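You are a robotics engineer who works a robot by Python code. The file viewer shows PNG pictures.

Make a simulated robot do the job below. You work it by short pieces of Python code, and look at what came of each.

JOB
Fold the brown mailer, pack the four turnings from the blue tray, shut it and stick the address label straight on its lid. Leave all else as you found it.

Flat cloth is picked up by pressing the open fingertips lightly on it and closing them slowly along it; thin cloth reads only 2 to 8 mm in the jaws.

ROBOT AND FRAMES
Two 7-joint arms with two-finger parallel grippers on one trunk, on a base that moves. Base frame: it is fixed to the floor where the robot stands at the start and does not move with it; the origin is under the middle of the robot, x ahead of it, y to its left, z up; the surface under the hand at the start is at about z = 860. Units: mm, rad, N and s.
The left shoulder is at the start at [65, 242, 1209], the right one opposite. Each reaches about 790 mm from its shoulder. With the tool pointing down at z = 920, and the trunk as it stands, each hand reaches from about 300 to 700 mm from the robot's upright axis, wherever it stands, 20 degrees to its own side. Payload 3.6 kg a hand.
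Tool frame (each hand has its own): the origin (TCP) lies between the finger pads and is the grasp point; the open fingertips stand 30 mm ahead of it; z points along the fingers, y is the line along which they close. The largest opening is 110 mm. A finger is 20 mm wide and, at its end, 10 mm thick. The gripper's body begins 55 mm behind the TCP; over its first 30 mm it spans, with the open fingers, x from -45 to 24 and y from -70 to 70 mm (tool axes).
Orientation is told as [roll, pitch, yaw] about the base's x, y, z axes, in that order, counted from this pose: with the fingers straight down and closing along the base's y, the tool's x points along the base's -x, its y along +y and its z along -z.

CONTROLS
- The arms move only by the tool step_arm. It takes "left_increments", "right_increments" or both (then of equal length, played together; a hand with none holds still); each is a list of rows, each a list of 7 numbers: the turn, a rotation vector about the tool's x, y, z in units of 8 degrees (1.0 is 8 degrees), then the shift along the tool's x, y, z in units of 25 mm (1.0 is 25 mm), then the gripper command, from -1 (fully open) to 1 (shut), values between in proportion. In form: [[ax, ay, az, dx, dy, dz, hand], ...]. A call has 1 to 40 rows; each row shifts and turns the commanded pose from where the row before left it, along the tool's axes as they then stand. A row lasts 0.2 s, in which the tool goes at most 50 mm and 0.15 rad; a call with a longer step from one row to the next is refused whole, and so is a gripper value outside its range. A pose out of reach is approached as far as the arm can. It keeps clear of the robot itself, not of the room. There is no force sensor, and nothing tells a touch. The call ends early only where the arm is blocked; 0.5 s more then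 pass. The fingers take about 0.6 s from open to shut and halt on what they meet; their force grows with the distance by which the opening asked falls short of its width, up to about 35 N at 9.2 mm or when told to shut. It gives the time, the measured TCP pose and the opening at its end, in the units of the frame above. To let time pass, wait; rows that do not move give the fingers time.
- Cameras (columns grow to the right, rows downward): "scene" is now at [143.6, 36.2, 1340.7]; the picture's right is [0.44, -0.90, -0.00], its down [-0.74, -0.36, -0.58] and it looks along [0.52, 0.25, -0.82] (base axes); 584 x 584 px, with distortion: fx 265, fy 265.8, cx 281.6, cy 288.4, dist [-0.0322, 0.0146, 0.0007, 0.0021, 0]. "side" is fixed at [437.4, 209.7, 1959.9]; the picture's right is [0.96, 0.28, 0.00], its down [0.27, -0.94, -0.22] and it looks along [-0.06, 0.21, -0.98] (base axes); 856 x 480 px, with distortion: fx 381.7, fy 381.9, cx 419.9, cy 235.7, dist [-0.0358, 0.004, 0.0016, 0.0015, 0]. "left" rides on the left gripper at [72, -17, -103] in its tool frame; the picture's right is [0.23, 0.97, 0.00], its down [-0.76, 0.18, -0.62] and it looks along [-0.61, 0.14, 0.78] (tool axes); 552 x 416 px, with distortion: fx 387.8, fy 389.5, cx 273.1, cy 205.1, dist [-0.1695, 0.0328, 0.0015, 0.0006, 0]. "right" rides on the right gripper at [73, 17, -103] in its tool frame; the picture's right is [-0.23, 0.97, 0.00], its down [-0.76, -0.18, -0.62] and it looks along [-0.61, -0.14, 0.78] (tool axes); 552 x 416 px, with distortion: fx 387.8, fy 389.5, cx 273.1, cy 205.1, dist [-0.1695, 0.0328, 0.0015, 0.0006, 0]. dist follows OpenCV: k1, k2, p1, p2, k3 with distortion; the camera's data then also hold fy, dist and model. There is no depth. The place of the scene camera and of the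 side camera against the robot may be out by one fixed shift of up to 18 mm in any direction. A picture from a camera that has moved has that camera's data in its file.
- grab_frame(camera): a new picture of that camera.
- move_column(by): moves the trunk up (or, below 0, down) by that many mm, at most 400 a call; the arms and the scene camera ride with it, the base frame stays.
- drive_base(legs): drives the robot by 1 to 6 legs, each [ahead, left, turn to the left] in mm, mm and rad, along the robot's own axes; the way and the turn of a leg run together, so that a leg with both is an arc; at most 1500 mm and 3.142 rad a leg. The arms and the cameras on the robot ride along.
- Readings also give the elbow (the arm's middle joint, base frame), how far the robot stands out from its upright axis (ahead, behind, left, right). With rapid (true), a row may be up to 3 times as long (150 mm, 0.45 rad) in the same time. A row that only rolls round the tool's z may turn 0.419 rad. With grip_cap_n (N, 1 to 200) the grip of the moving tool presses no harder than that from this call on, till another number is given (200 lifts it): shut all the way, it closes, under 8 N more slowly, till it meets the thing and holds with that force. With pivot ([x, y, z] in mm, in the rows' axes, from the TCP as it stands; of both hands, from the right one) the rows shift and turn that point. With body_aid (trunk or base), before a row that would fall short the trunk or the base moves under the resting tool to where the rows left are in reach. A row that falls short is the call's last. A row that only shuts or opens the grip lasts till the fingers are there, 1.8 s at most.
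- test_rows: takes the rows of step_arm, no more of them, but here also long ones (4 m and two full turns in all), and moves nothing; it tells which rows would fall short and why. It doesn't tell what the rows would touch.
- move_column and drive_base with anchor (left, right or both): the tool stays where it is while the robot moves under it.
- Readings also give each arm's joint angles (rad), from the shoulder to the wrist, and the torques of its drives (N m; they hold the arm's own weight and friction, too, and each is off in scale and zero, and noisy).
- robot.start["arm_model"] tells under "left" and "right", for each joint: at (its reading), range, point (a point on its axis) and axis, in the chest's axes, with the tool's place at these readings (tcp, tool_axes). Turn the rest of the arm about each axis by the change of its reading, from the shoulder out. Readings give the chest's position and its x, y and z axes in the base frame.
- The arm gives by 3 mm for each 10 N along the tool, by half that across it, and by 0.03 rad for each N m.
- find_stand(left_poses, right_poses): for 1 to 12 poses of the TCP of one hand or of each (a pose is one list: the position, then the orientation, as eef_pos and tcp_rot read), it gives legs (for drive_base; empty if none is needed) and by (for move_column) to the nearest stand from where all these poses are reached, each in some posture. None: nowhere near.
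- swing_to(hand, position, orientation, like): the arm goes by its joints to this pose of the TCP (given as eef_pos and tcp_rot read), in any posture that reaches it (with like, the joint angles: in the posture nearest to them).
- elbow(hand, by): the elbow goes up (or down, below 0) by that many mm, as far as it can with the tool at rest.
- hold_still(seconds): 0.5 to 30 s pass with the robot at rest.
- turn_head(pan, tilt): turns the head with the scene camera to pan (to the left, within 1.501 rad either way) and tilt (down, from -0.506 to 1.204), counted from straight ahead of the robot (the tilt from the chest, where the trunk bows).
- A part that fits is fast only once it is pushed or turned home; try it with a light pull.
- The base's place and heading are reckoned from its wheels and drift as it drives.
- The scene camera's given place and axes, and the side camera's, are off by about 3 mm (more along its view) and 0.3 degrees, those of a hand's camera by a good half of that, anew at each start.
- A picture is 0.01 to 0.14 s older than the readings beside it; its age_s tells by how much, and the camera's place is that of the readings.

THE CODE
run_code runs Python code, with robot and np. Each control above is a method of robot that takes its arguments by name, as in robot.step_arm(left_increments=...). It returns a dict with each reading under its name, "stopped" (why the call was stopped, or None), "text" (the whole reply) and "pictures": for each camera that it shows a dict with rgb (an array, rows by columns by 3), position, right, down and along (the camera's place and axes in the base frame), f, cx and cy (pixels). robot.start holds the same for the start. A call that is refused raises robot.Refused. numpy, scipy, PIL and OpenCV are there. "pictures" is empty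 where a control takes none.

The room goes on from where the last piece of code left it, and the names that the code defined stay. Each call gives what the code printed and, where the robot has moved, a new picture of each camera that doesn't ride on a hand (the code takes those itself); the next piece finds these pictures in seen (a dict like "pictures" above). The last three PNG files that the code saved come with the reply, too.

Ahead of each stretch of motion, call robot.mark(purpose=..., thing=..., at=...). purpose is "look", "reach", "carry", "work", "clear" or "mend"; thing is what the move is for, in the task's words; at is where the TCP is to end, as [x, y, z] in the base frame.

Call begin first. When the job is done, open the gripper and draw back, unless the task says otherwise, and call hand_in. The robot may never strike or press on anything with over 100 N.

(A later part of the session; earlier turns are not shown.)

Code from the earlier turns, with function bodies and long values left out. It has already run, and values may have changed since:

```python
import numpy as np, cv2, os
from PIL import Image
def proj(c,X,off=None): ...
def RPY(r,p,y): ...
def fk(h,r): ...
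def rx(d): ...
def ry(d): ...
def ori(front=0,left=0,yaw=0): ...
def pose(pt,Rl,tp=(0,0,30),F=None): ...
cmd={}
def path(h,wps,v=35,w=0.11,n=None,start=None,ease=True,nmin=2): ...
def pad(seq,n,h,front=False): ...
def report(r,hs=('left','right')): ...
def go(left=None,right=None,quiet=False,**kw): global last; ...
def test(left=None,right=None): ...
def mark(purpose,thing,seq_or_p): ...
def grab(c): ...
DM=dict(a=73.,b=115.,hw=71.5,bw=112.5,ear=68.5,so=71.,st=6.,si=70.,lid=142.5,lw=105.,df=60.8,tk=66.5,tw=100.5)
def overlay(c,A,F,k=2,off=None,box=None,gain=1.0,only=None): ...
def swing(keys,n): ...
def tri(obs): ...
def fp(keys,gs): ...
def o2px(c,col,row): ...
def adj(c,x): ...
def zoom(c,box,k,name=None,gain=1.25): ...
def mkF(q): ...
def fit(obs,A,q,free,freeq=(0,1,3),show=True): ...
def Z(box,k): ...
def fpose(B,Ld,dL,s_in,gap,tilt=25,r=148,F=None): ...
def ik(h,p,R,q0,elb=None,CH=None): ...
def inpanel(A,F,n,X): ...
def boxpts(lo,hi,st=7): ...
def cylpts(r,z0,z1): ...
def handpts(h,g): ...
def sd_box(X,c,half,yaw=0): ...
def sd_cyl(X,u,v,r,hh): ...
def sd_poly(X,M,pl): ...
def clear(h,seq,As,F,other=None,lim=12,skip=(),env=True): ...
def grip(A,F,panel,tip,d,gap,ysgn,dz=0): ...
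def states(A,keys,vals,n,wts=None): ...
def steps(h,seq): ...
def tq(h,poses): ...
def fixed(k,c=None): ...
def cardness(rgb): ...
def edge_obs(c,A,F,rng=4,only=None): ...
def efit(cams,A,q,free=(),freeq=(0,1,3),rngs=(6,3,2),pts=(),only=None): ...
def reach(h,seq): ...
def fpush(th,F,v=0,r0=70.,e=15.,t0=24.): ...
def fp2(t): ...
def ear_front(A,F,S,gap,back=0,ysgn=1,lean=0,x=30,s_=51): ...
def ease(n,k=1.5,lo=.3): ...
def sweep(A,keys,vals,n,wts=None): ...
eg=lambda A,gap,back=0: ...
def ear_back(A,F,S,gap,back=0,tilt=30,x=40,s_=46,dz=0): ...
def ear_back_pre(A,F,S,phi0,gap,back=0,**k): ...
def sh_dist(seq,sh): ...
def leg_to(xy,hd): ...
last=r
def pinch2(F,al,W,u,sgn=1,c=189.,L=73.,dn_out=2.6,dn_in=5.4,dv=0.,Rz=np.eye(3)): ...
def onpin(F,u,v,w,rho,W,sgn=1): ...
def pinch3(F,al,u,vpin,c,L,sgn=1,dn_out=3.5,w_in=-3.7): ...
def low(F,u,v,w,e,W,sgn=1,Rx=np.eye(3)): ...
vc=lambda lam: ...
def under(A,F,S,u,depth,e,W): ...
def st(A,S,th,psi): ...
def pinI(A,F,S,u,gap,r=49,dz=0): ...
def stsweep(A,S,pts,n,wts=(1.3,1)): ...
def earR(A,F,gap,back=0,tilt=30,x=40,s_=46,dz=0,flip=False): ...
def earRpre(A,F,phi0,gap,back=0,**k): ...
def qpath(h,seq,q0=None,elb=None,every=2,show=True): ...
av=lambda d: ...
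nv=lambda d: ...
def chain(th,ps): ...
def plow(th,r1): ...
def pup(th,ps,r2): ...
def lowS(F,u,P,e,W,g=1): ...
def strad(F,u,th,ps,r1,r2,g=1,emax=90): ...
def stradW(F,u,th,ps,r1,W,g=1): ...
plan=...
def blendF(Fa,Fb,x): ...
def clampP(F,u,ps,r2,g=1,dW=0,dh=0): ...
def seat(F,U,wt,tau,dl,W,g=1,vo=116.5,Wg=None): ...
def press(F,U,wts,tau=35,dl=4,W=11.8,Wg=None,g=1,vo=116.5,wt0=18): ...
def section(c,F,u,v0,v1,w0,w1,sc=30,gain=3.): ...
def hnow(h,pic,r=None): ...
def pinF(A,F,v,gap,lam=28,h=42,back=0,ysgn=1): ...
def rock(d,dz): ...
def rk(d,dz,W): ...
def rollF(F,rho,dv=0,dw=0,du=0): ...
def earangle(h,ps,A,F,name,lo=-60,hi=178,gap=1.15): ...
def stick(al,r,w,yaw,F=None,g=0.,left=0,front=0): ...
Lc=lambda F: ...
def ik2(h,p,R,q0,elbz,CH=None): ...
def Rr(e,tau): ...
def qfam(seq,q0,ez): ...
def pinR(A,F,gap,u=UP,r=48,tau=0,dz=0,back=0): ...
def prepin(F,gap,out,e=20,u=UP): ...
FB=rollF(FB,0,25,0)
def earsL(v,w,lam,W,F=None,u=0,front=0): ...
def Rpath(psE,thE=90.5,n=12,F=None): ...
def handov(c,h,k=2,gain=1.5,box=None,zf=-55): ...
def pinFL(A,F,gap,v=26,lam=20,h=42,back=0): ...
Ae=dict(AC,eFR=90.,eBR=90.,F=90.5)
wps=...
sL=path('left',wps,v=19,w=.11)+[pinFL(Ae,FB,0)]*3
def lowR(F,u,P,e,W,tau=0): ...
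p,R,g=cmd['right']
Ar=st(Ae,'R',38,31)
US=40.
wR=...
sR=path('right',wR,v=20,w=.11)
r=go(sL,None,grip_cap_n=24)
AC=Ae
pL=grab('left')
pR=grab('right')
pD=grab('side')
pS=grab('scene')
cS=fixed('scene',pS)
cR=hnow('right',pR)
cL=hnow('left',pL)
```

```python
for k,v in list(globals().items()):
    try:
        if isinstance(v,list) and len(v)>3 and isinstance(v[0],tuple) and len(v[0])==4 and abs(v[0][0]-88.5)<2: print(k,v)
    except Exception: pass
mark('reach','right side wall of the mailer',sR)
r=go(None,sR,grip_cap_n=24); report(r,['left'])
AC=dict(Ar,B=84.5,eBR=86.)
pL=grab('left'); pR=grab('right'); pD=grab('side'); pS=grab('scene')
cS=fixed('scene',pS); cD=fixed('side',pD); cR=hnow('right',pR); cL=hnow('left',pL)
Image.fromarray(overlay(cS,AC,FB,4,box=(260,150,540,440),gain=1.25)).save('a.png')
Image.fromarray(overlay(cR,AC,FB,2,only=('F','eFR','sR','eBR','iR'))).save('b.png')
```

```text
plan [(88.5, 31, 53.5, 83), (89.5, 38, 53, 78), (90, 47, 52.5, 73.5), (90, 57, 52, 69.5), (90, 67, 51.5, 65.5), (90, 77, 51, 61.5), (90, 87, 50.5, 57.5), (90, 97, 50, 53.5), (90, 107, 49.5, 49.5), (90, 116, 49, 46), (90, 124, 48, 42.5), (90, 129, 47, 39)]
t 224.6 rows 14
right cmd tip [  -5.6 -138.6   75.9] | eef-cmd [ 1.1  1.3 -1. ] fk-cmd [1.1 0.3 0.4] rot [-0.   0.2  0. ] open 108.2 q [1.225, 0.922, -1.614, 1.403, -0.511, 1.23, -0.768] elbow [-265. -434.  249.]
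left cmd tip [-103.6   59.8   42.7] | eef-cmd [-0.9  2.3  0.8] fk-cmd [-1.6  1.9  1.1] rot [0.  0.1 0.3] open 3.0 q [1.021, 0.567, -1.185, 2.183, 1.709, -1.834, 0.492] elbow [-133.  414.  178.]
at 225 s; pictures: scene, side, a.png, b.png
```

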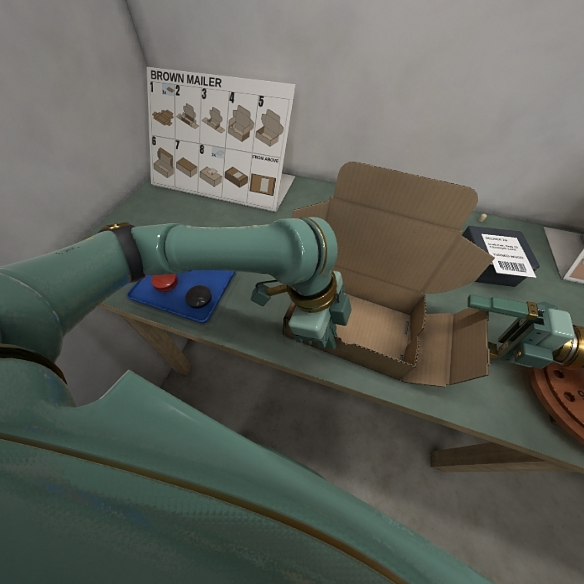

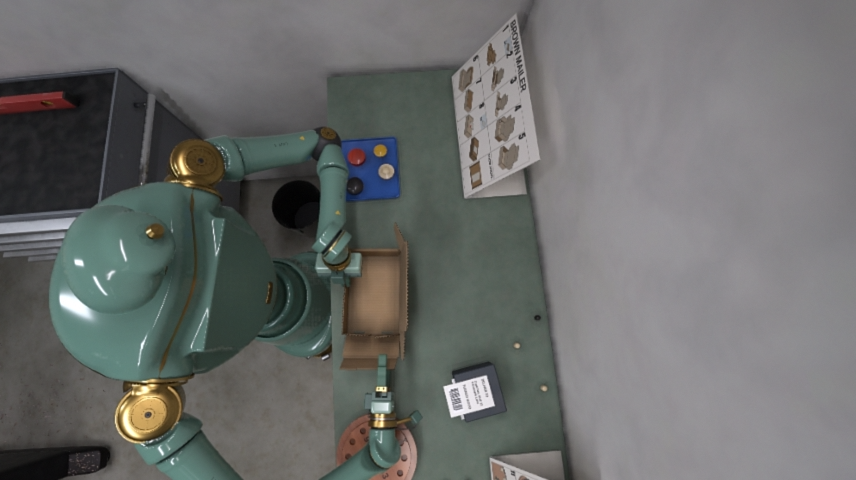

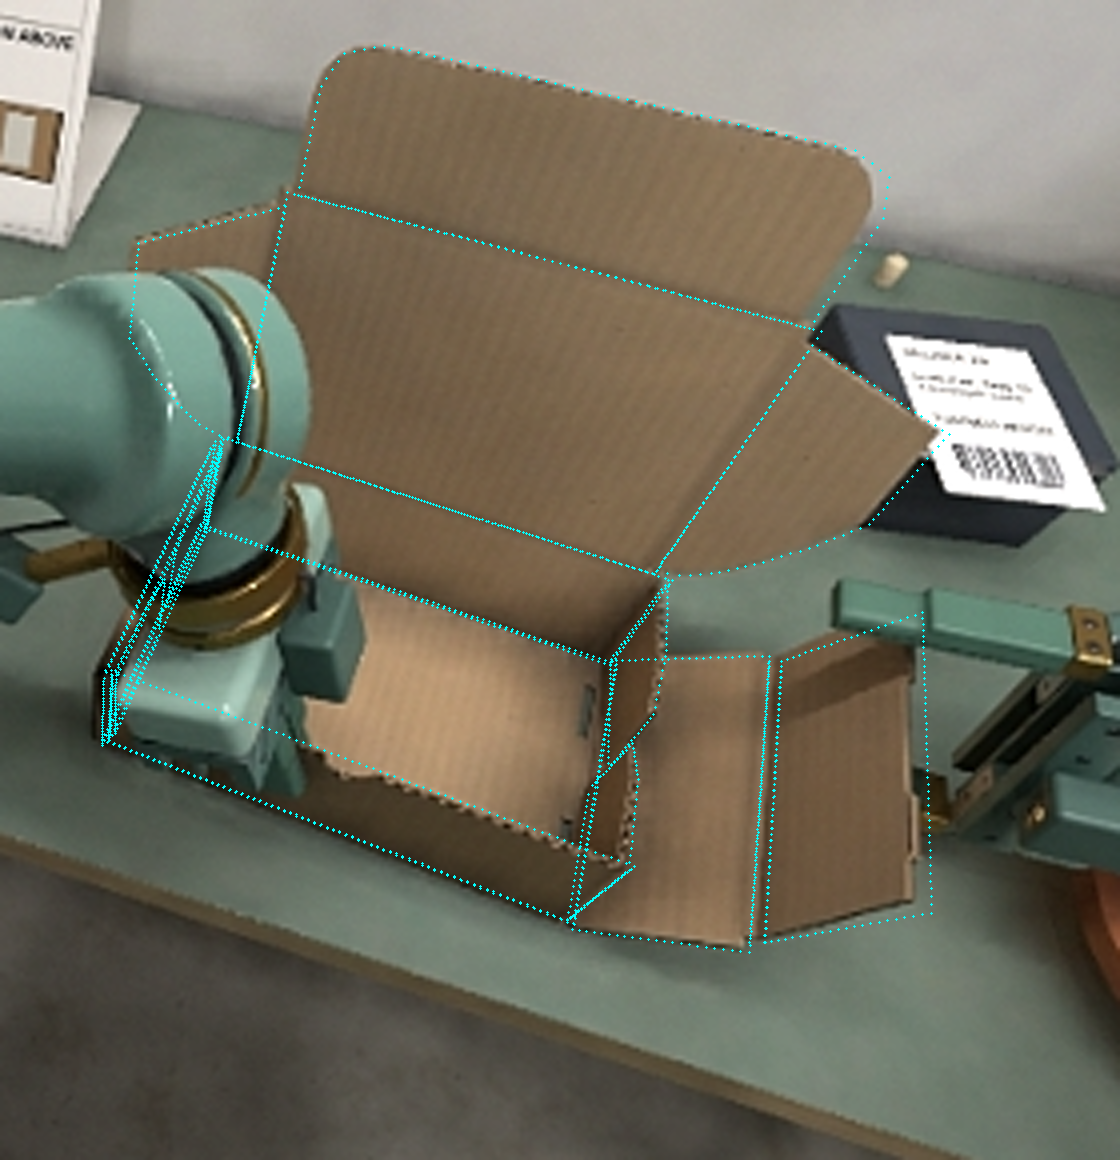

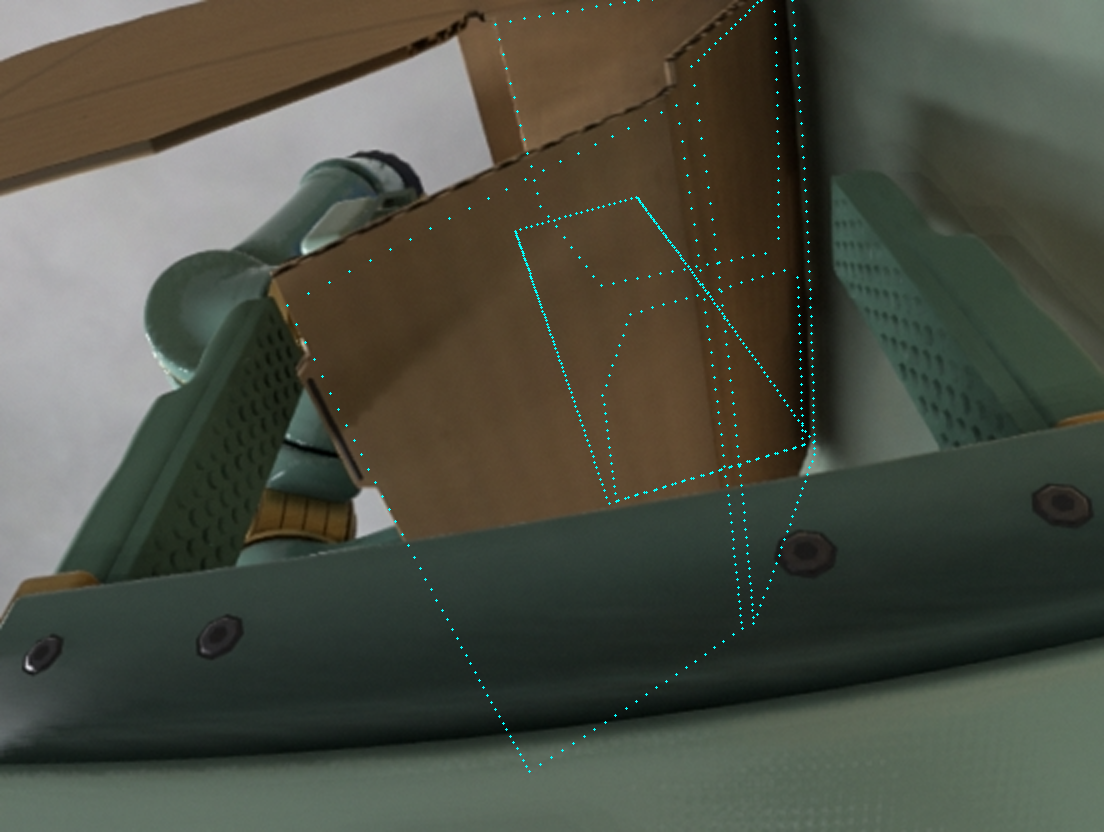

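```python
A2=st(AC,'R',41,33)
A3,F3=efit([cS,cD,cR,cL],A2,FB.q+[0,2,0,0,0,0],free=['sR','iR','B','Ld','F'],freeq=(0,1,3),rngs=(4,3,2))
A4,F4=efit([cS],A2,FB.q+[0,2,0,0,0,0],free=['sR','iR','B','Ld'],freeq=(0,1,3),rngs=(3,2))
A5,F5=efit([cR,cL],A2,FB.q+[0,2,0,0,0,0],free=['sR','iR'],freeq=(0,1),rngs=(6,4,3))
print(FB.q)
Image.fromarray(overlay(cS,A3,F3,4,box=(260,150,540,440),gain=1.25)).save('a.png')
Image.fromarray(np.hstack([overlay(cR,A3,F3,2,gain=1.6,box=(100,0,460,300)),overlay(cL,A3,F3,2,gain=1.6,box=(200,0,552,300))])).save('b.png')
for th,ps,r1,W in plan:
    q,e,r2=stradW(FB,0,th,ps,r1,W,-1); print((th,ps,r1,W),round(e,1),round(r2,1))
```

```text
{'sR': 40.2, 'iR': 15.1, 'B': 82.4, 'Ld': 1.4, 'F': 89.5} frame [-33.6  31.9  -0.3  -4.1   0.    0. ] n [132, 141, 18, 0] med 0.3
{'sR': 40.0, 'iR': 15.2, 'B': 81.2, 'Ld': 3.9} frame [-32.4  31.9  -0.3  -4.5   0.    0. ] n [133] med 0.25
{'sR': 43.2, 'iR': 10.4} frame [-32.7  35.6  -0.3  -4.3   0.    0. ] n [67, 0] med 2.04
[-33.13  28.43  -0.3   -4.3    0.     0.  ]
(88.5, 31, 53.5, 83) 22.2 61.5
(89.5, 38, 53, 78) 28.0 56.8
(90, 47, 52.5, 73.5) 34.5 53.3
(90, 57, 52, 69.5) 41.3 50.7
(90, 67, 51.5, 65.5) 47.9 48.6
(90, 77, 51, 61.5) 54.5 46.8
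(90, 87, 50.5, 57.5) 61.2 45.4
(90, 97, 50, 53.5) 68.0 44.3
(90, 107, 49.5, 49.5) 75.0 43.6
(90, 116, 49, 46) 81.8 43.4
(90, 124, 48, 42.5) 87.1 42.9
(90, 129, 47, 39) 88.5 41.1
at 225 s; pictures: a.png, b.png
```

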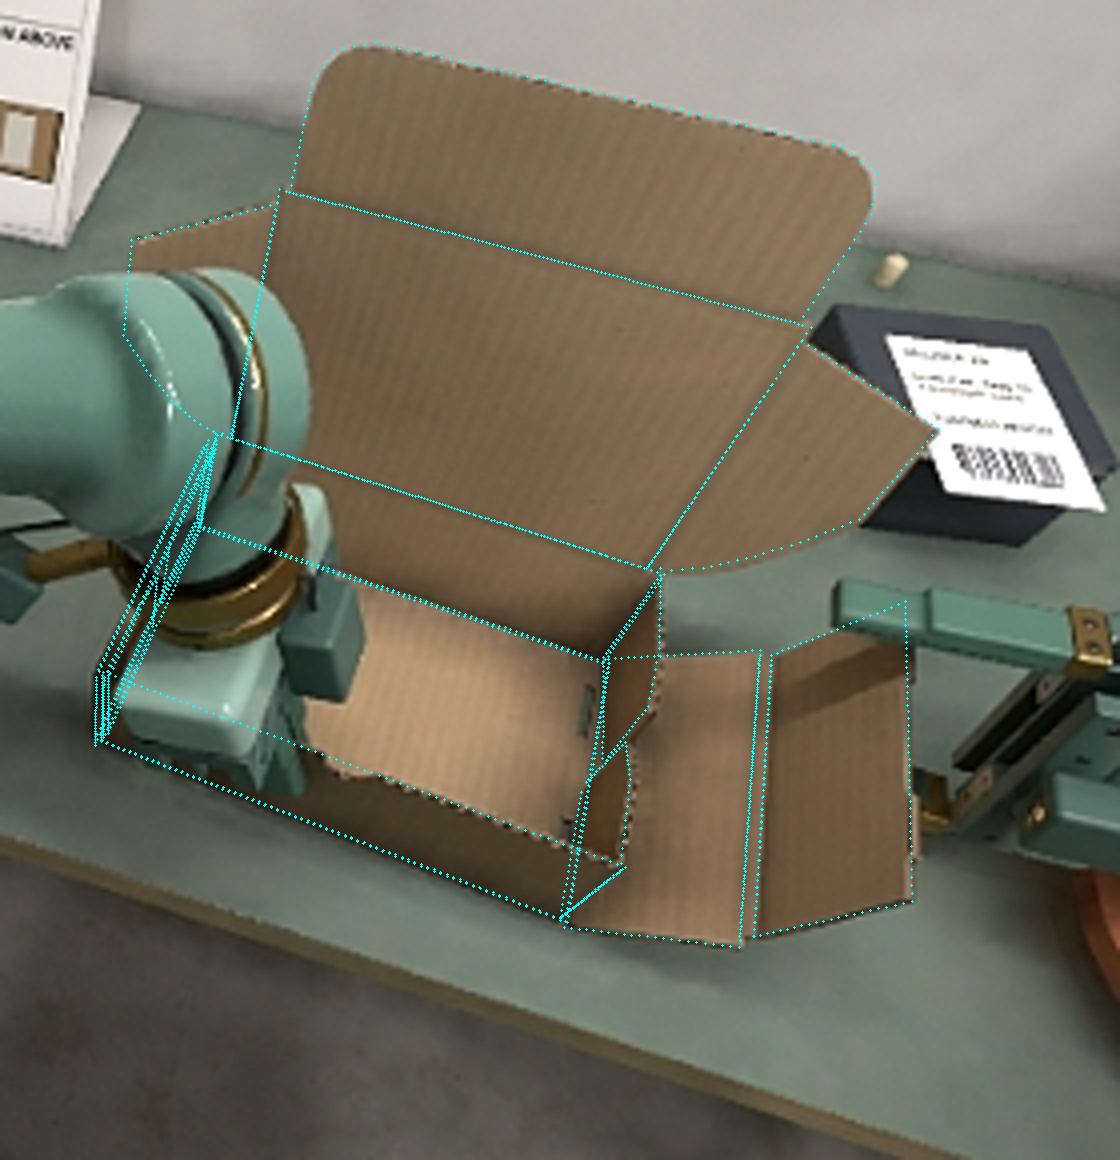

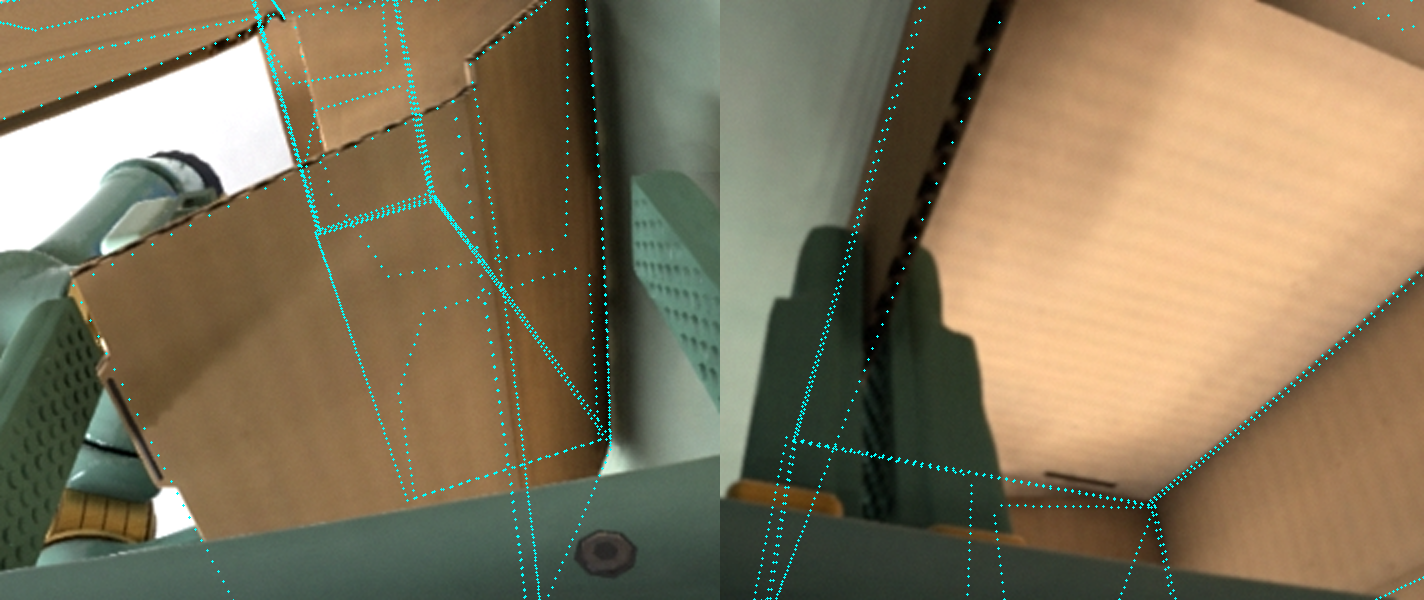

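```python
Image.fromarray(np.hstack([zoom(cD,(335,220,420,380),6,gain=1.5),overlay(cD,A3,F3,6,box=(335,220,420,380),gain=1.5,only=('F','B','base','sR','iR','mL'))])).save('a.png')
Image.fromarray(zoom(cS,(275,250,335,345),10,gain=2.2)).save('b.png')
```

```text
at 225 s; pictures: a.png, b.png
```

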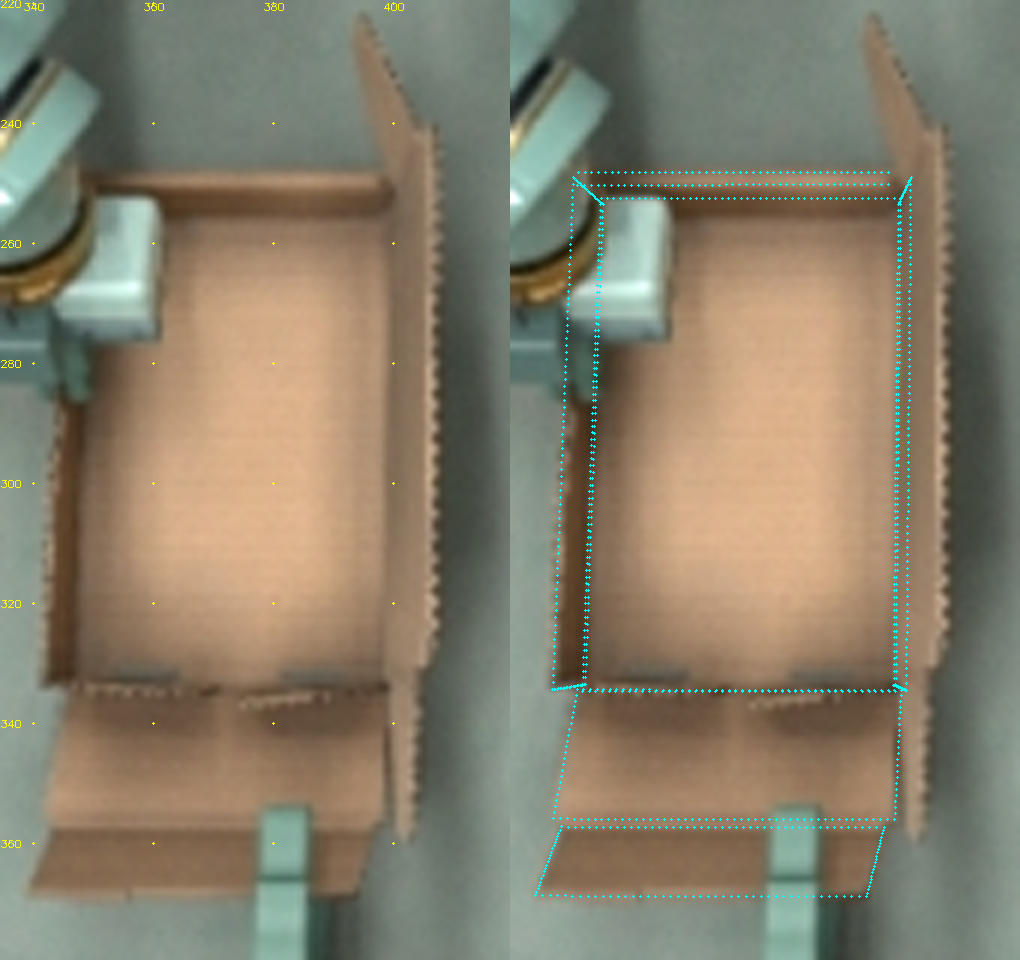

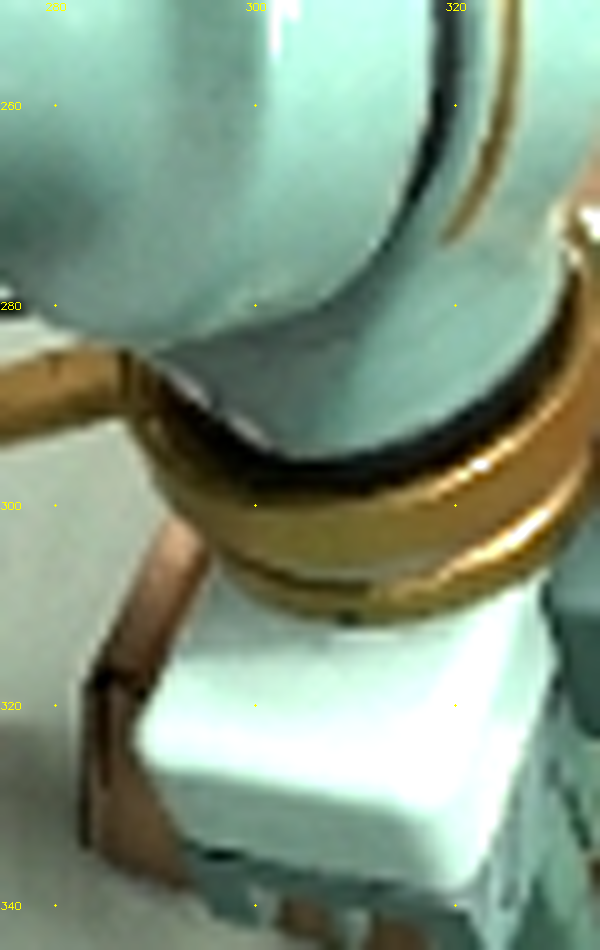

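```python
FB=F3; AC=st(dict(A3),'R',40.2,31.6)
def lowR(F,u,P,e,W,tau=0):
    xc=-7*min(1,tau/12); return (*pose((u,-P[0],P[1]),Rr(e,tau),(xc,W/2,30),F=F),float(W))
def rollplan(F,U,taus):
    S=[]
    for th,r1,e,W in ((36,61,10,110),(44,60,10,110),(52,59,10,110),(60,58,10,110),(68,57,10,108),(75,56,10,104),(81,55,11,98),(85,54,13,92),(87.5,53.5,17,85)):
        S.append((max(th,40.2),31.6,plow(th,r1),e,W))
    for th,ps,r1,W in plan:
        q,e,r2=stradW(F,0,th,ps,r1,W,-1); S.append((th,ps,plow(th,r1),e,W))
    for ps,r2 in ((140,41),(150,41),(160,42),(168,43),(175,44)):
        b=pup(90,ps,r2); vo=DM['b']+1; S.append((90,ps,(vo,b[1]),90,vo-b[0]))
    seq=[lowR(F,U,P,e,W,np.interp(i,*taus)) for i,(th,ps,P,e,W) in enumerate(S)]
    return S,seq,[st(dict(AC,eBR=np.interp(s[0],[40,70],[86,90])),'R',s[0],s[1]) for s in S]
for U,taus in ((40,([1,10,16],[0,26,32])),(36,([1,12,20],[0,22,32]))):
    S,sR,As=rollplan(FB,U,taus)
    clear('right',sR,As,FB,('left',cmd['left']),lim=22,skip=('iR','sR','mR','eFR','eBR'))
    for ez in (280,340,400):
        Q=qfam(sR[::2],last['right_joint angles'],ez); print(ez,'q6',Q[:,5].round(1).tolist(),'q5',Q[:,4].round(1).tolist())
    print(steps('right',sR))
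for s in S: print(np.round(np.hstack(s),1))
```

```text
right clear: {}
280 q6 [1.2, 1.0, 0.8, 0.6, 0.3, -0.1, -0.5, -0.9, -1.2, -1.6, -1.7, -1.7, -1.7] q5 [-0.3, -0.3, -0.2, -0.0, -0.0, 1.4, 1.0, 1.0, 1.0, 1.2, 1.2, 1.2, 1.2]
340 q6 [1.3, 1.1, 0.9, 0.8, 0.5, -0.2, -0.3, -0.7, -1.1, -1.4, -1.5, -1.5, -1.5] q5 [0.2, 0.2, 0.3, 0.5, 0.8, -1.3, 0.5, 0.8, 1.0, 1.2, 1.2, 1.2, 1.2]
400 q6 [1.8, 1.6, 1.3, 1.2, 0.9, 0.5, 0.3, 0.6, 0.9, 1.2, 1.3, 1.3, 1.3] q5 [0.6, 0.7, 0.7, 0.9, 1.1, 1.6, 2.7, 3.4, 3.5, 3.6, 3.6, 3.6, 3.6]
(np.float64(0.124), np.float64(18.0))
right clear: {}
280 q6 [1.2, 1.1, 0.9, 0.7, 0.5, 0.3, 0.5, 0.9, 1.2, 1.6, 1.7, 1.7, 1.7] q5 [-0.3, -0.3, -0.2, -0.1, -0.2, -1.1, -2.1, -2.4, -2.7, -2.8, -3.0, -3.0, -3.0]
340 q6 [1.3, 1.1, 1.0, 0.9, 0.6, 0.2, -0.3, -0.7, -1.0, -1.4, -1.5, -1.5, -1.5] q5 [0.2, 0.2, 0.3, 0.4, 0.4, 0.2, 1.1, 1.1, 1.1, 1.2, 1.2, 1.2, 1.2]
400 q6 [1.8, 1.6, 1.3, 1.2, 0.9, 0.4, -0.1, -0.5, -0.8, -1.2, -1.3, -1.3, -1.3] q5 [0.7, 0.6, 0.7, 0.8, 0.9, 1.1, -0.3, 0.8, 1.0, 1.2, 1.2, 1.2, 1.2]
(np.float64(0.125), np.float64(18.5))
[ 40.2  31.6 166.2  36.   10.  110. ]
[ 44.   31.6 160.2  42.   10.  110. ]
[ 52.   31.6 153.4  46.9  10.  110. ]
[ 60.   31.6 146.2  50.7  10.  110. ]
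[ 68.   31.6 138.6  53.5  10.  108. ]
[ 75.   31.6 131.8  54.8  10.  104. ]
[ 81.   31.6 125.9  55.2  11.   98. ]
[ 85.   31.6 122.   54.7  13.   92. ]
[ 87.5  31.6 119.6  54.4  17.   85. ]
[ 88.5  31.  118.7  54.5  22.2  83. ]
[ 89.5  38.  117.8  54.   28.   78. ]
[ 90.   47.  117.3  53.5  34.5  73.5]
[ 90.   57.  117.3  53.   41.3  69.5]
[ 90.   67.  117.3  52.5  47.9  65.5]
[ 90.   77.  117.3  52.   54.5  61.5]
[ 90.   87.  117.3  51.5  61.2  57.5]
[ 90.   97.  117.3  51.   68.   53.5]
[ 90.  107.  117.3  50.5  75.   49.5]
[ 90.  116.  117.3  50.   81.8  46. ]
[ 90.  124.  117.3  49.   87.1  42.5]
[ 90.  129.  117.3  48.   88.5  39. ]
[ 90.  140.  117.3  42.8  90.   33.8]
[ 90.  150.  117.3  38.   90.   28.2]
[ 90.  160.  117.3  33.4  90.   22.2]
[ 90.  168.  117.3  30.3  90.   16.9]
[ 90.  175.  117.3  28.   90.   11.8]
at 225 s; pictures: none, as the robot has not moved
```

```python
def seatR(F,U,wt,tau,dl,W,vo=117.3,Wg=None):
    vt=vo-W/2+(72.5-wt)*np.tan(np.radians(dl))
    return (*pose((U,-vt,wt),Rr(90+dl,tau),F=F),float(W if Wg is None else Wg))
def rock(q,dt,pt=(-45,0,-61),F=None):
    p,R,g=q; c=p+R@np.array(pt,float); Rn=R@ry(dt); return (c-Rn@np.array(pt,float),Rn,g)
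for U,taus in ((30,([9,12,14,17,20],[0,8,16,24,28])),(40,([1,10,16],[0,26,30]))):
    S,sR,As=rollplan(FB,U,taus); tf=taus[1][-1]
    fin=[seatR(FB,U,22,tf,2,12),seatR(FB,U,13,tf,4,12)]; fin+=[rock(fin[-1],6),rock(fin[-1],-6)]
    print([np.degrees(np.arcsin((FB.R.T@q[1][:,2])[0])).round(1) for q in fin])
    clear('right',sR,As,FB,('left',cmd['left']),lim=25,skip=('iR','sR','mR','eFR','eBR'))
    for ez in (280,340,400):
        Q=qfam(sR[::2]+fin[:3],last['right_joint angles'],ez); print(ez,'q6',Q[:,5].round(1).tolist(),'q5',Q[:,4].round(1).tolist())
    print(steps('right',sR)); test(None,sR+fin[:3])
```

```text
[np.float64(28.0), np.float64(28.0), np.float64(34.0), np.float64(22.0)]
right clear: {'cam/dR': (11.5, 14), 'f+/base': (24.6, 25), 'f-/base': (24.6, 25)}
280 q6 [1.1, 1.1, 1.0, 1.0, 0.9, 0.8, 0.8, 0.9, 1.3, 1.6, 1.7, 1.7, 1.7, 1.7, 1.7, 1.8] q5 [-0.3, -0.3, -0.3, -0.3, -0.5, -0.9, -1.5, -2.1, -2.5, -2.8, -2.9, -2.9, -2.9, -2.9, -2.9, -3.1]
340 q6 [1.2, 1.2, 1.1, 1.1, 0.9, 0.6, 0.5, 0.7, 1.0, 1.4, 1.5, 1.5, 1.5, 1.5, 1.5, 1.6] q5 [0.1, 0.1, 0.1, 0.2, 0.0, -0.3, -1.1, -2.0, -2.4, -2.6, -2.7, -2.7, -2.7, -2.7, -2.7, -2.9]
400 q6 [1.8, 1.6, 1.5, 1.4, 1.1, 0.7, 0.3, -0.4, -0.8, -1.1, -1.3, -1.3, -1.2, -1.2, -1.2, -1.3] q5 [0.7, 0.6, 0.6, 0.6, 0.5, 0.3, -0.3, 1.4, 1.2, 1.3, 1.3, 1.3, 1.2, 1.2, 1.2, 1.1]
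(np.float64(0.135), np.float64(20.7))
every row is in reach
[np.float64(30.0), np.float64(30.0), np.float64(36.0), np.float64(24.0)]
right clear: {'f-/B': (21.8, 25), 'f+/B': (22.1, 25), 'f+/base': (24.5, 25), 'f-/base': (24.5, 25)}
280 q6 [1.2, 1.0, 0.8, 0.6, 0.3, -0.1, -0.5, -0.9, -1.2, -1.6, -1.7, -1.7, -1.7, -1.7, -1.7, -1.7] q5 [-0.3, -0.3, -0.2, -0.0, -0.0, 1.4, 1.0, 1.0, 1.1, 1.2, 1.3, 1.3, 1.2, 1.2, 1.2, 1.1]
340 q6 [1.3, 1.1, 0.9, 0.8, 0.5, -0.2, -0.3, -0.7, -1.1, -1.4, -1.5, -1.5, -1.5, -1.5, -1.5, -1.6] q5 [0.2, 0.2, 0.3, 0.5, 0.8, -1.3, 0.6, 0.9, 1.0, 1.2, 1.3, 1.3, 1.2, 1.2, 1.2, 1.1]
400 q6 [1.8, 1.6, 1.3, 1.2, 0.9, 0.5, 0.3, 0.5, 0.9, 1.1, 1.3, 1.3, 1.2, 1.2, 1.2, 1.3] q5 [0.6, 0.7, 0.7, 0.9, 1.1, 1.6, 2.7, 3.4, 3.6, 3.7, 3.7, 3.7, 3.7, 3.7, 3.7, 3.5]
(np.float64(0.124), np.float64(18.0))
every row is in reach
at 225 s; pictures: scene, side
```

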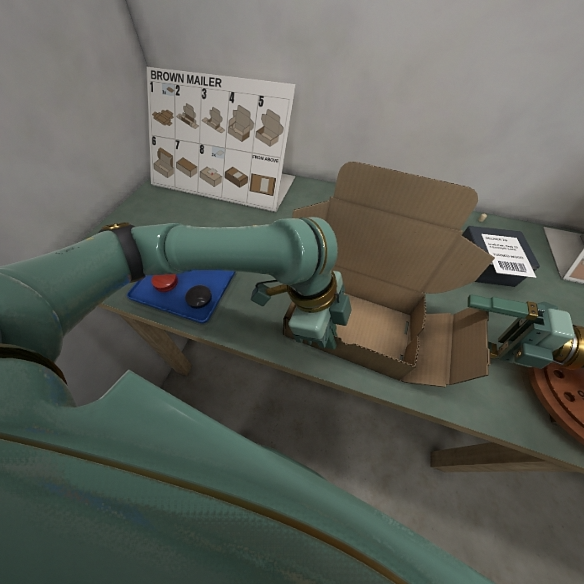

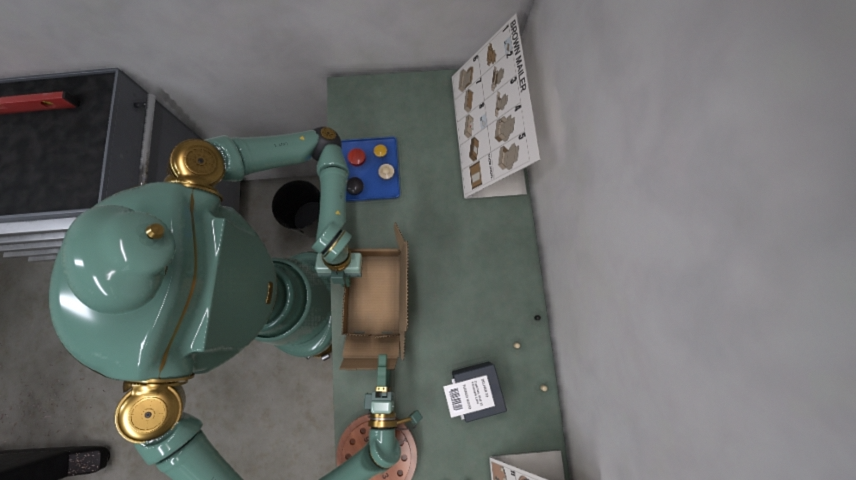

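```python
US=30.; taus=([9,12,14,17,20],[1,9,18,25,28])
S,_,_=rollplan(FB,US,taus); SM=np.array([np.hstack(s) for s in S])
def rollat(F,i):
    th,ps,a,b,e,W=[np.interp(i,np.arange(len(SM)),SM[:,k]) for k in range(6)]
    return lowR(F,US,(a,b),e,W,np.interp(i,*taus)),st(dict(AC,eBR=np.interp(th,[40,70],[86,90])),'R',th,ps)
idx=np.r_[np.arange(0,9),np.arange(9,20,.75),20,20.6,21]
sR=[lowR(FB,35,(171,28),10,110)]+[rollat(FB,i)[0] for i in idx]; As=[AC]+[rollat(FB,i)[1] for i in idx]
clear('right',sR,As,FB,('left',cmd['left']),lim=25,skip=('iR','sR','mR','eFR','eBR')); print(len(sR),steps('right',sR))
mark('work','right side wall of the mailer',sR)
r=go(None,sR,grip_cap_n=20); report(r,['left'])
AD=As[-1]
pL=grab('left'); pR=grab('right'); pD=grab('side'); pS=grab('scene')
cS=fixed('scene',pS); cD=fixed('side',pD); cR=hnow('right',pR); cL=hnow('left',pL)
Image.fromarray(overlay(cS,AD,FB,4,box=(260,150,540,440),gain=1.25)).save('a.png')
Image.fromarray(overlay(cR,AD,FB,2,only=('F','eFR','sR','eBR','iR'),gain=1.4)).save('b.png')
Image.fromarray(overlay(cL,AD,FB,2,only=('F','eFR','sR','eBR','iR','base'),gain=1.4)).save('c.png')
```

```text
right clear: {'cam/dR': (15.4, 17), 'f+/table': (17.8, 0)}
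28 (np.float64(0.105), np.float64(10.6))
t 231.2 rows 28
right cmd tip [ -4.7 -70.9  45.8] | eef-cmd [ 2.   0.5 -1. ] fk-cmd [ 0.2  0.2 -2.1] rot [ 0.1  0.3 -0.1] open 33.5 q [1.906, 0.375, -2.161, 2.077, -2.562, 1.323, 1.515] elbow [-137. -311.  388.]
left cmd tip [-103.6   59.8   42.7] | eef-cmd [-1.2  2.3  0.8] fk-cmd [-1.5  1.4 -0.8] rot [-0.1 -0.   0.4] open 3.0 q [1.023, 0.567, -1.185, 2.187, 1.707, -1.836, 0.501] elbow [-126.  413.  181.]
at 231 s; pictures: scene, side, a.png, b.png, c.png
```

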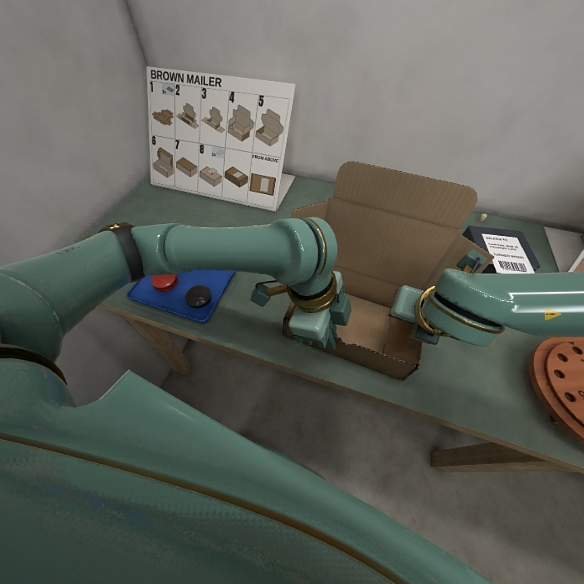

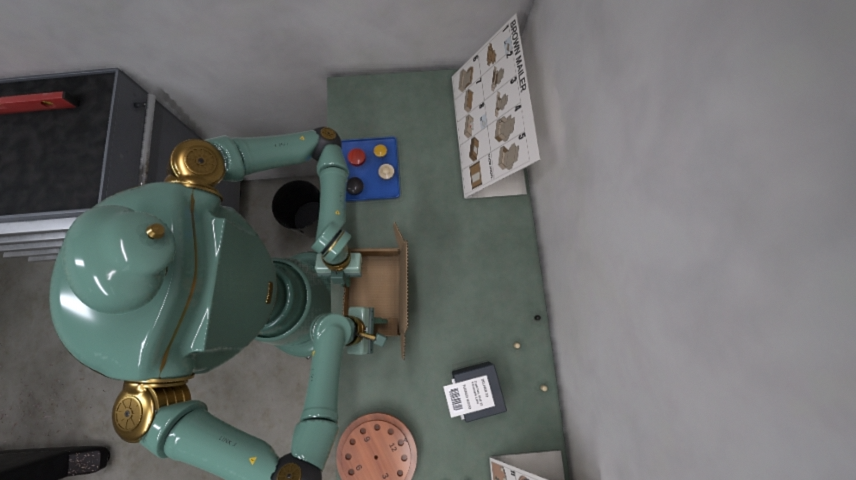

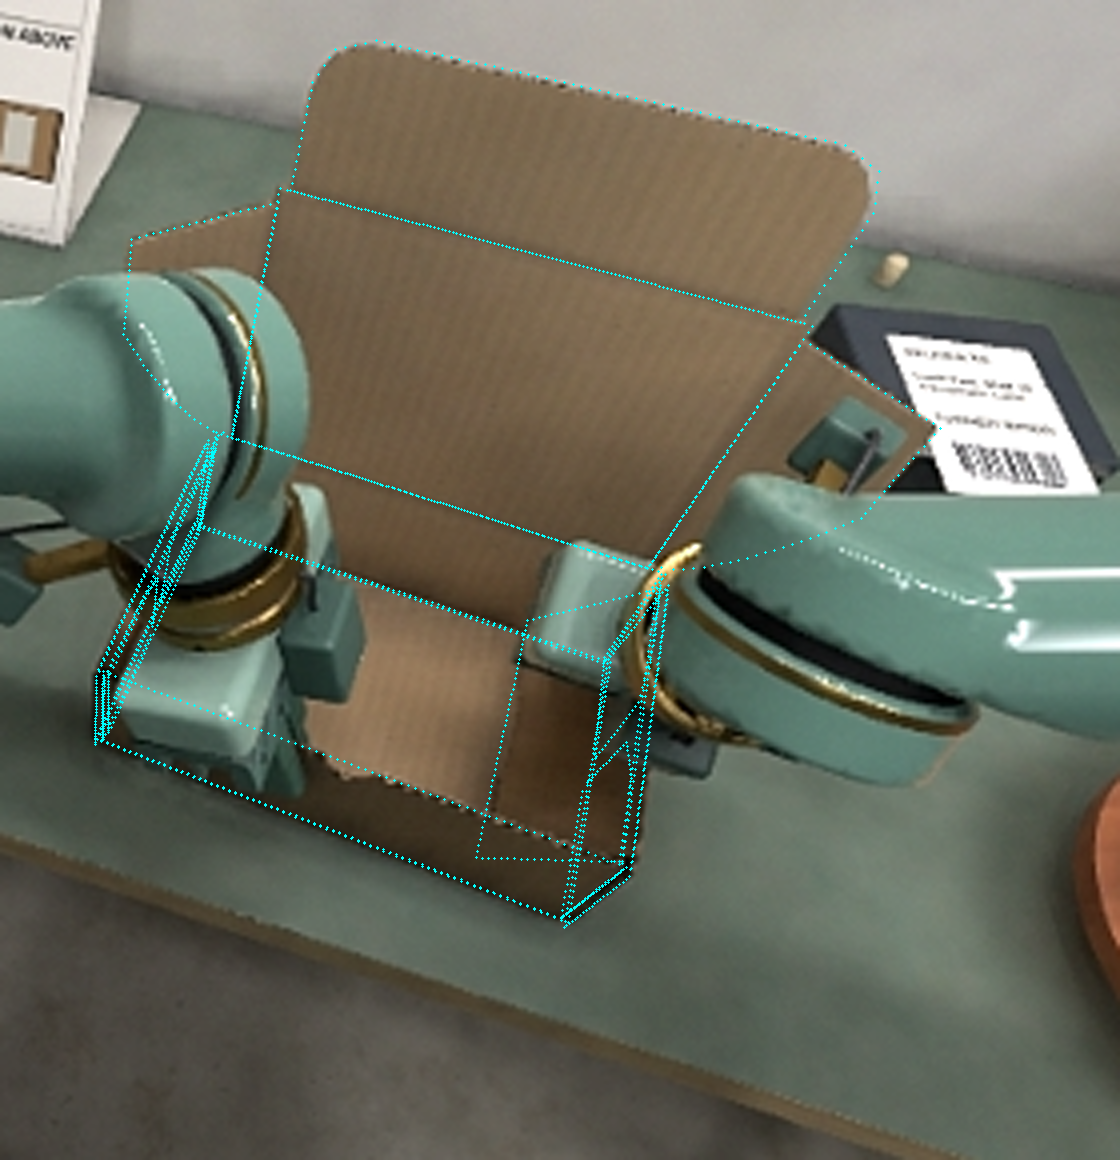

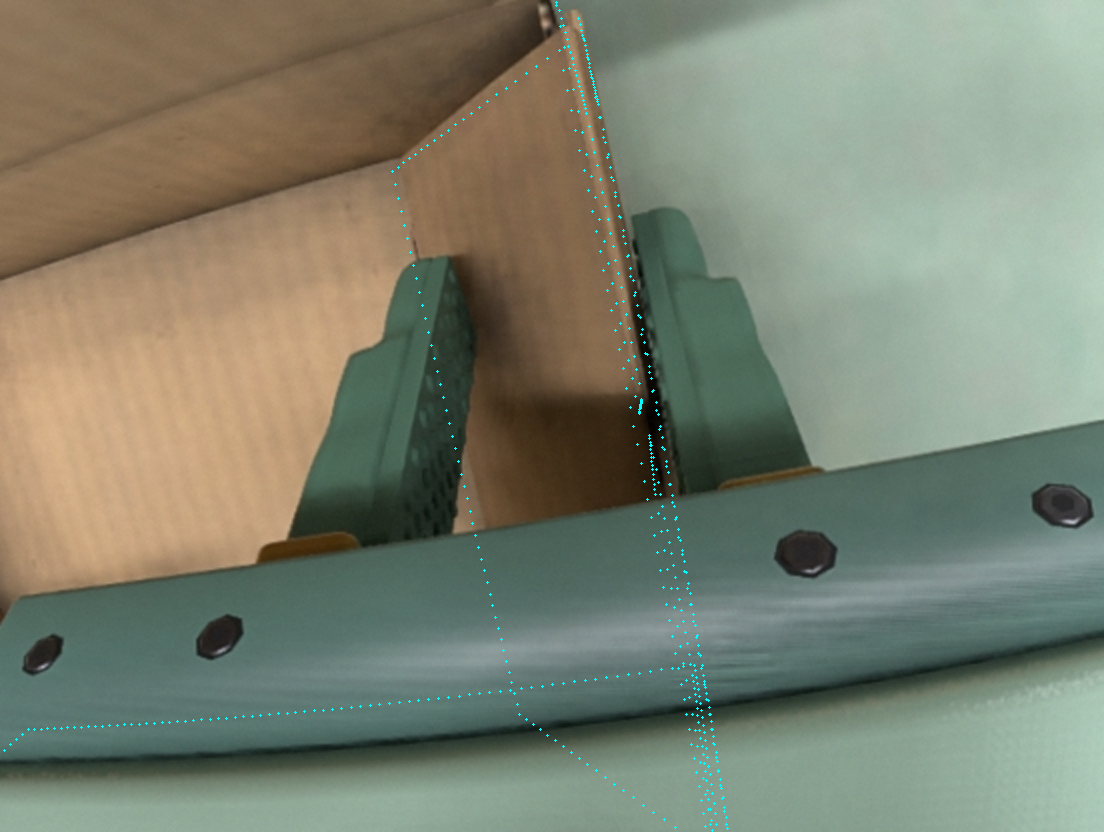

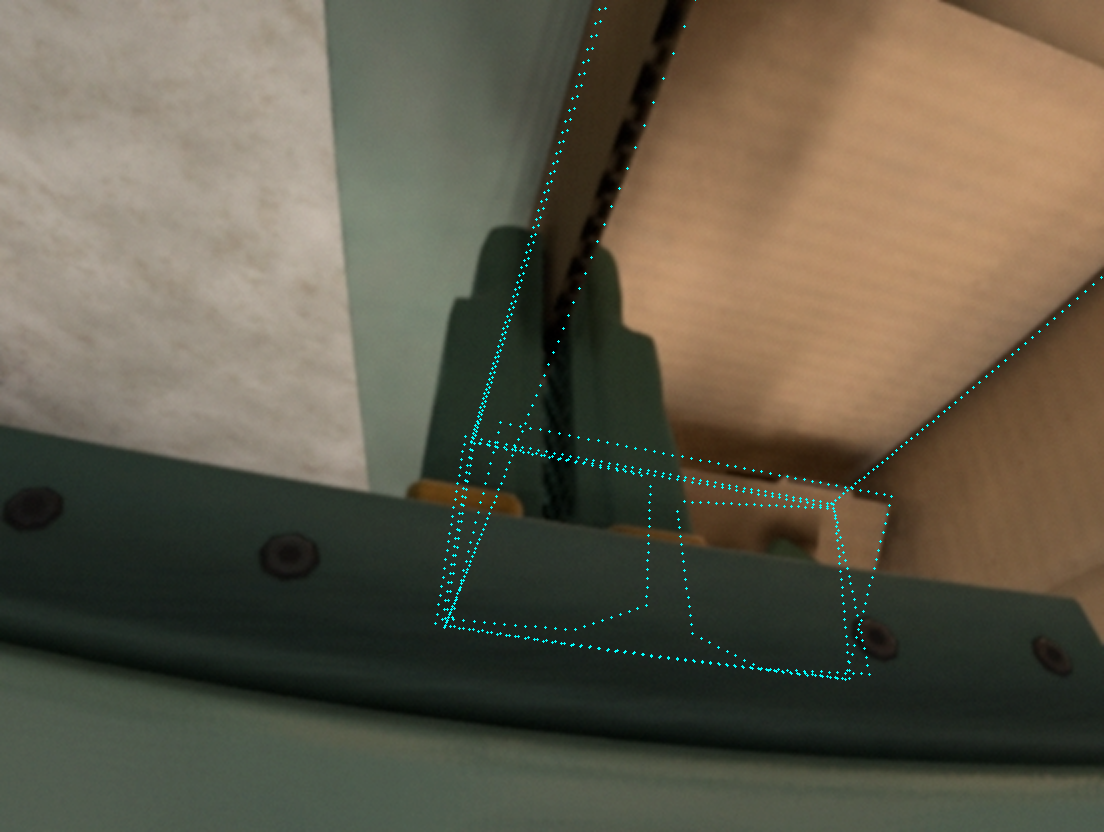

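```python
sR=[rollat(FB,i)[0] for i in (21.7,22.5,23.3,24)]
sR+=[seatR(FB,US,27,29,1.5,14.5),seatR(FB,US,23,30,3,12.8,Wg=9),seatR(FB,US,19,30,4,12,Wg=0),seatR(FB,US,15,30,4,12,Wg=0),seatR(FB,US,12,30,4,12,Wg=0)]
print([FB.l(p+30*R[:,2]).round(1).tolist()+[round(g,1)] for p,R,g in sR]); print(steps('right',sR)); test(None,sR+[rock(sR[-1],6)])
mark('work','right inner wall of the mailer',sR)
r=go(None,sR,grip_cap_n=12); report(r,['left'])
AD=dict(AC,sR=90.,mR=87.,iR=93.,eBR=90.)
pL=grab('left'); pR=grab('right'); cR=hnow('right',pR); cL=hnow('left',pL)
Image.fromarray(np.hstack([zoom(cR,(200,0,400,260),4,gain=1.5),overlay(cR,AD,FB,4,box=(200,0,400,260),only=('sR','mR','iR'),gain=1.5)])).save('b.png')
Image.fromarray(zoom(cL,(320,190,470,300),7,gain=2)).save('c.png')
```

```text
[[36.2, -102.4, 42.8, 29.8], [36.2, -104.7, 39.0, 25.2], [36.2, -107.0, 35.8, 20.6], [36.2, -108.9, 33.6, 16.9], [30.0, -111.2, 27.0, 14.5], [30.0, -113.5, 23.0, 9.0], [30.0, -115.0, 19.0, 0.0], [30.0, -115.3, 15.0, 0.0], [30.0, -115.5, 12.0, 0.0]]
(np.float64(0.031), np.float64(9.7))
every row is in reach
t 233.6 rows 9
right cmd tip [-12.  -85.5  11.7] | eef-cmd [-0.3  2.2  6.6] fk-cmd [0.4 1.1 7.1] rot [ 0.5  0.7 -0.6] open 14.7 q [1.861, 0.335, -2.239, 2.07, -2.672, 1.363, 1.574] elbow [-134. -298.  379.]
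left cmd tip [-103.6   59.8   42.7] | eef-cmd [-1.4  1.3 -0.3] fk-cmd [-1.3  0.6  0.2] rot [-0.2  0.  -0.2] open 3.0 q [1.011, 0.564, -1.185, 2.176, 1.698, -1.829, 0.476] elbow [-129.  412.  180.]
at 234 s; pictures: scene, side, b.png, c.png
```

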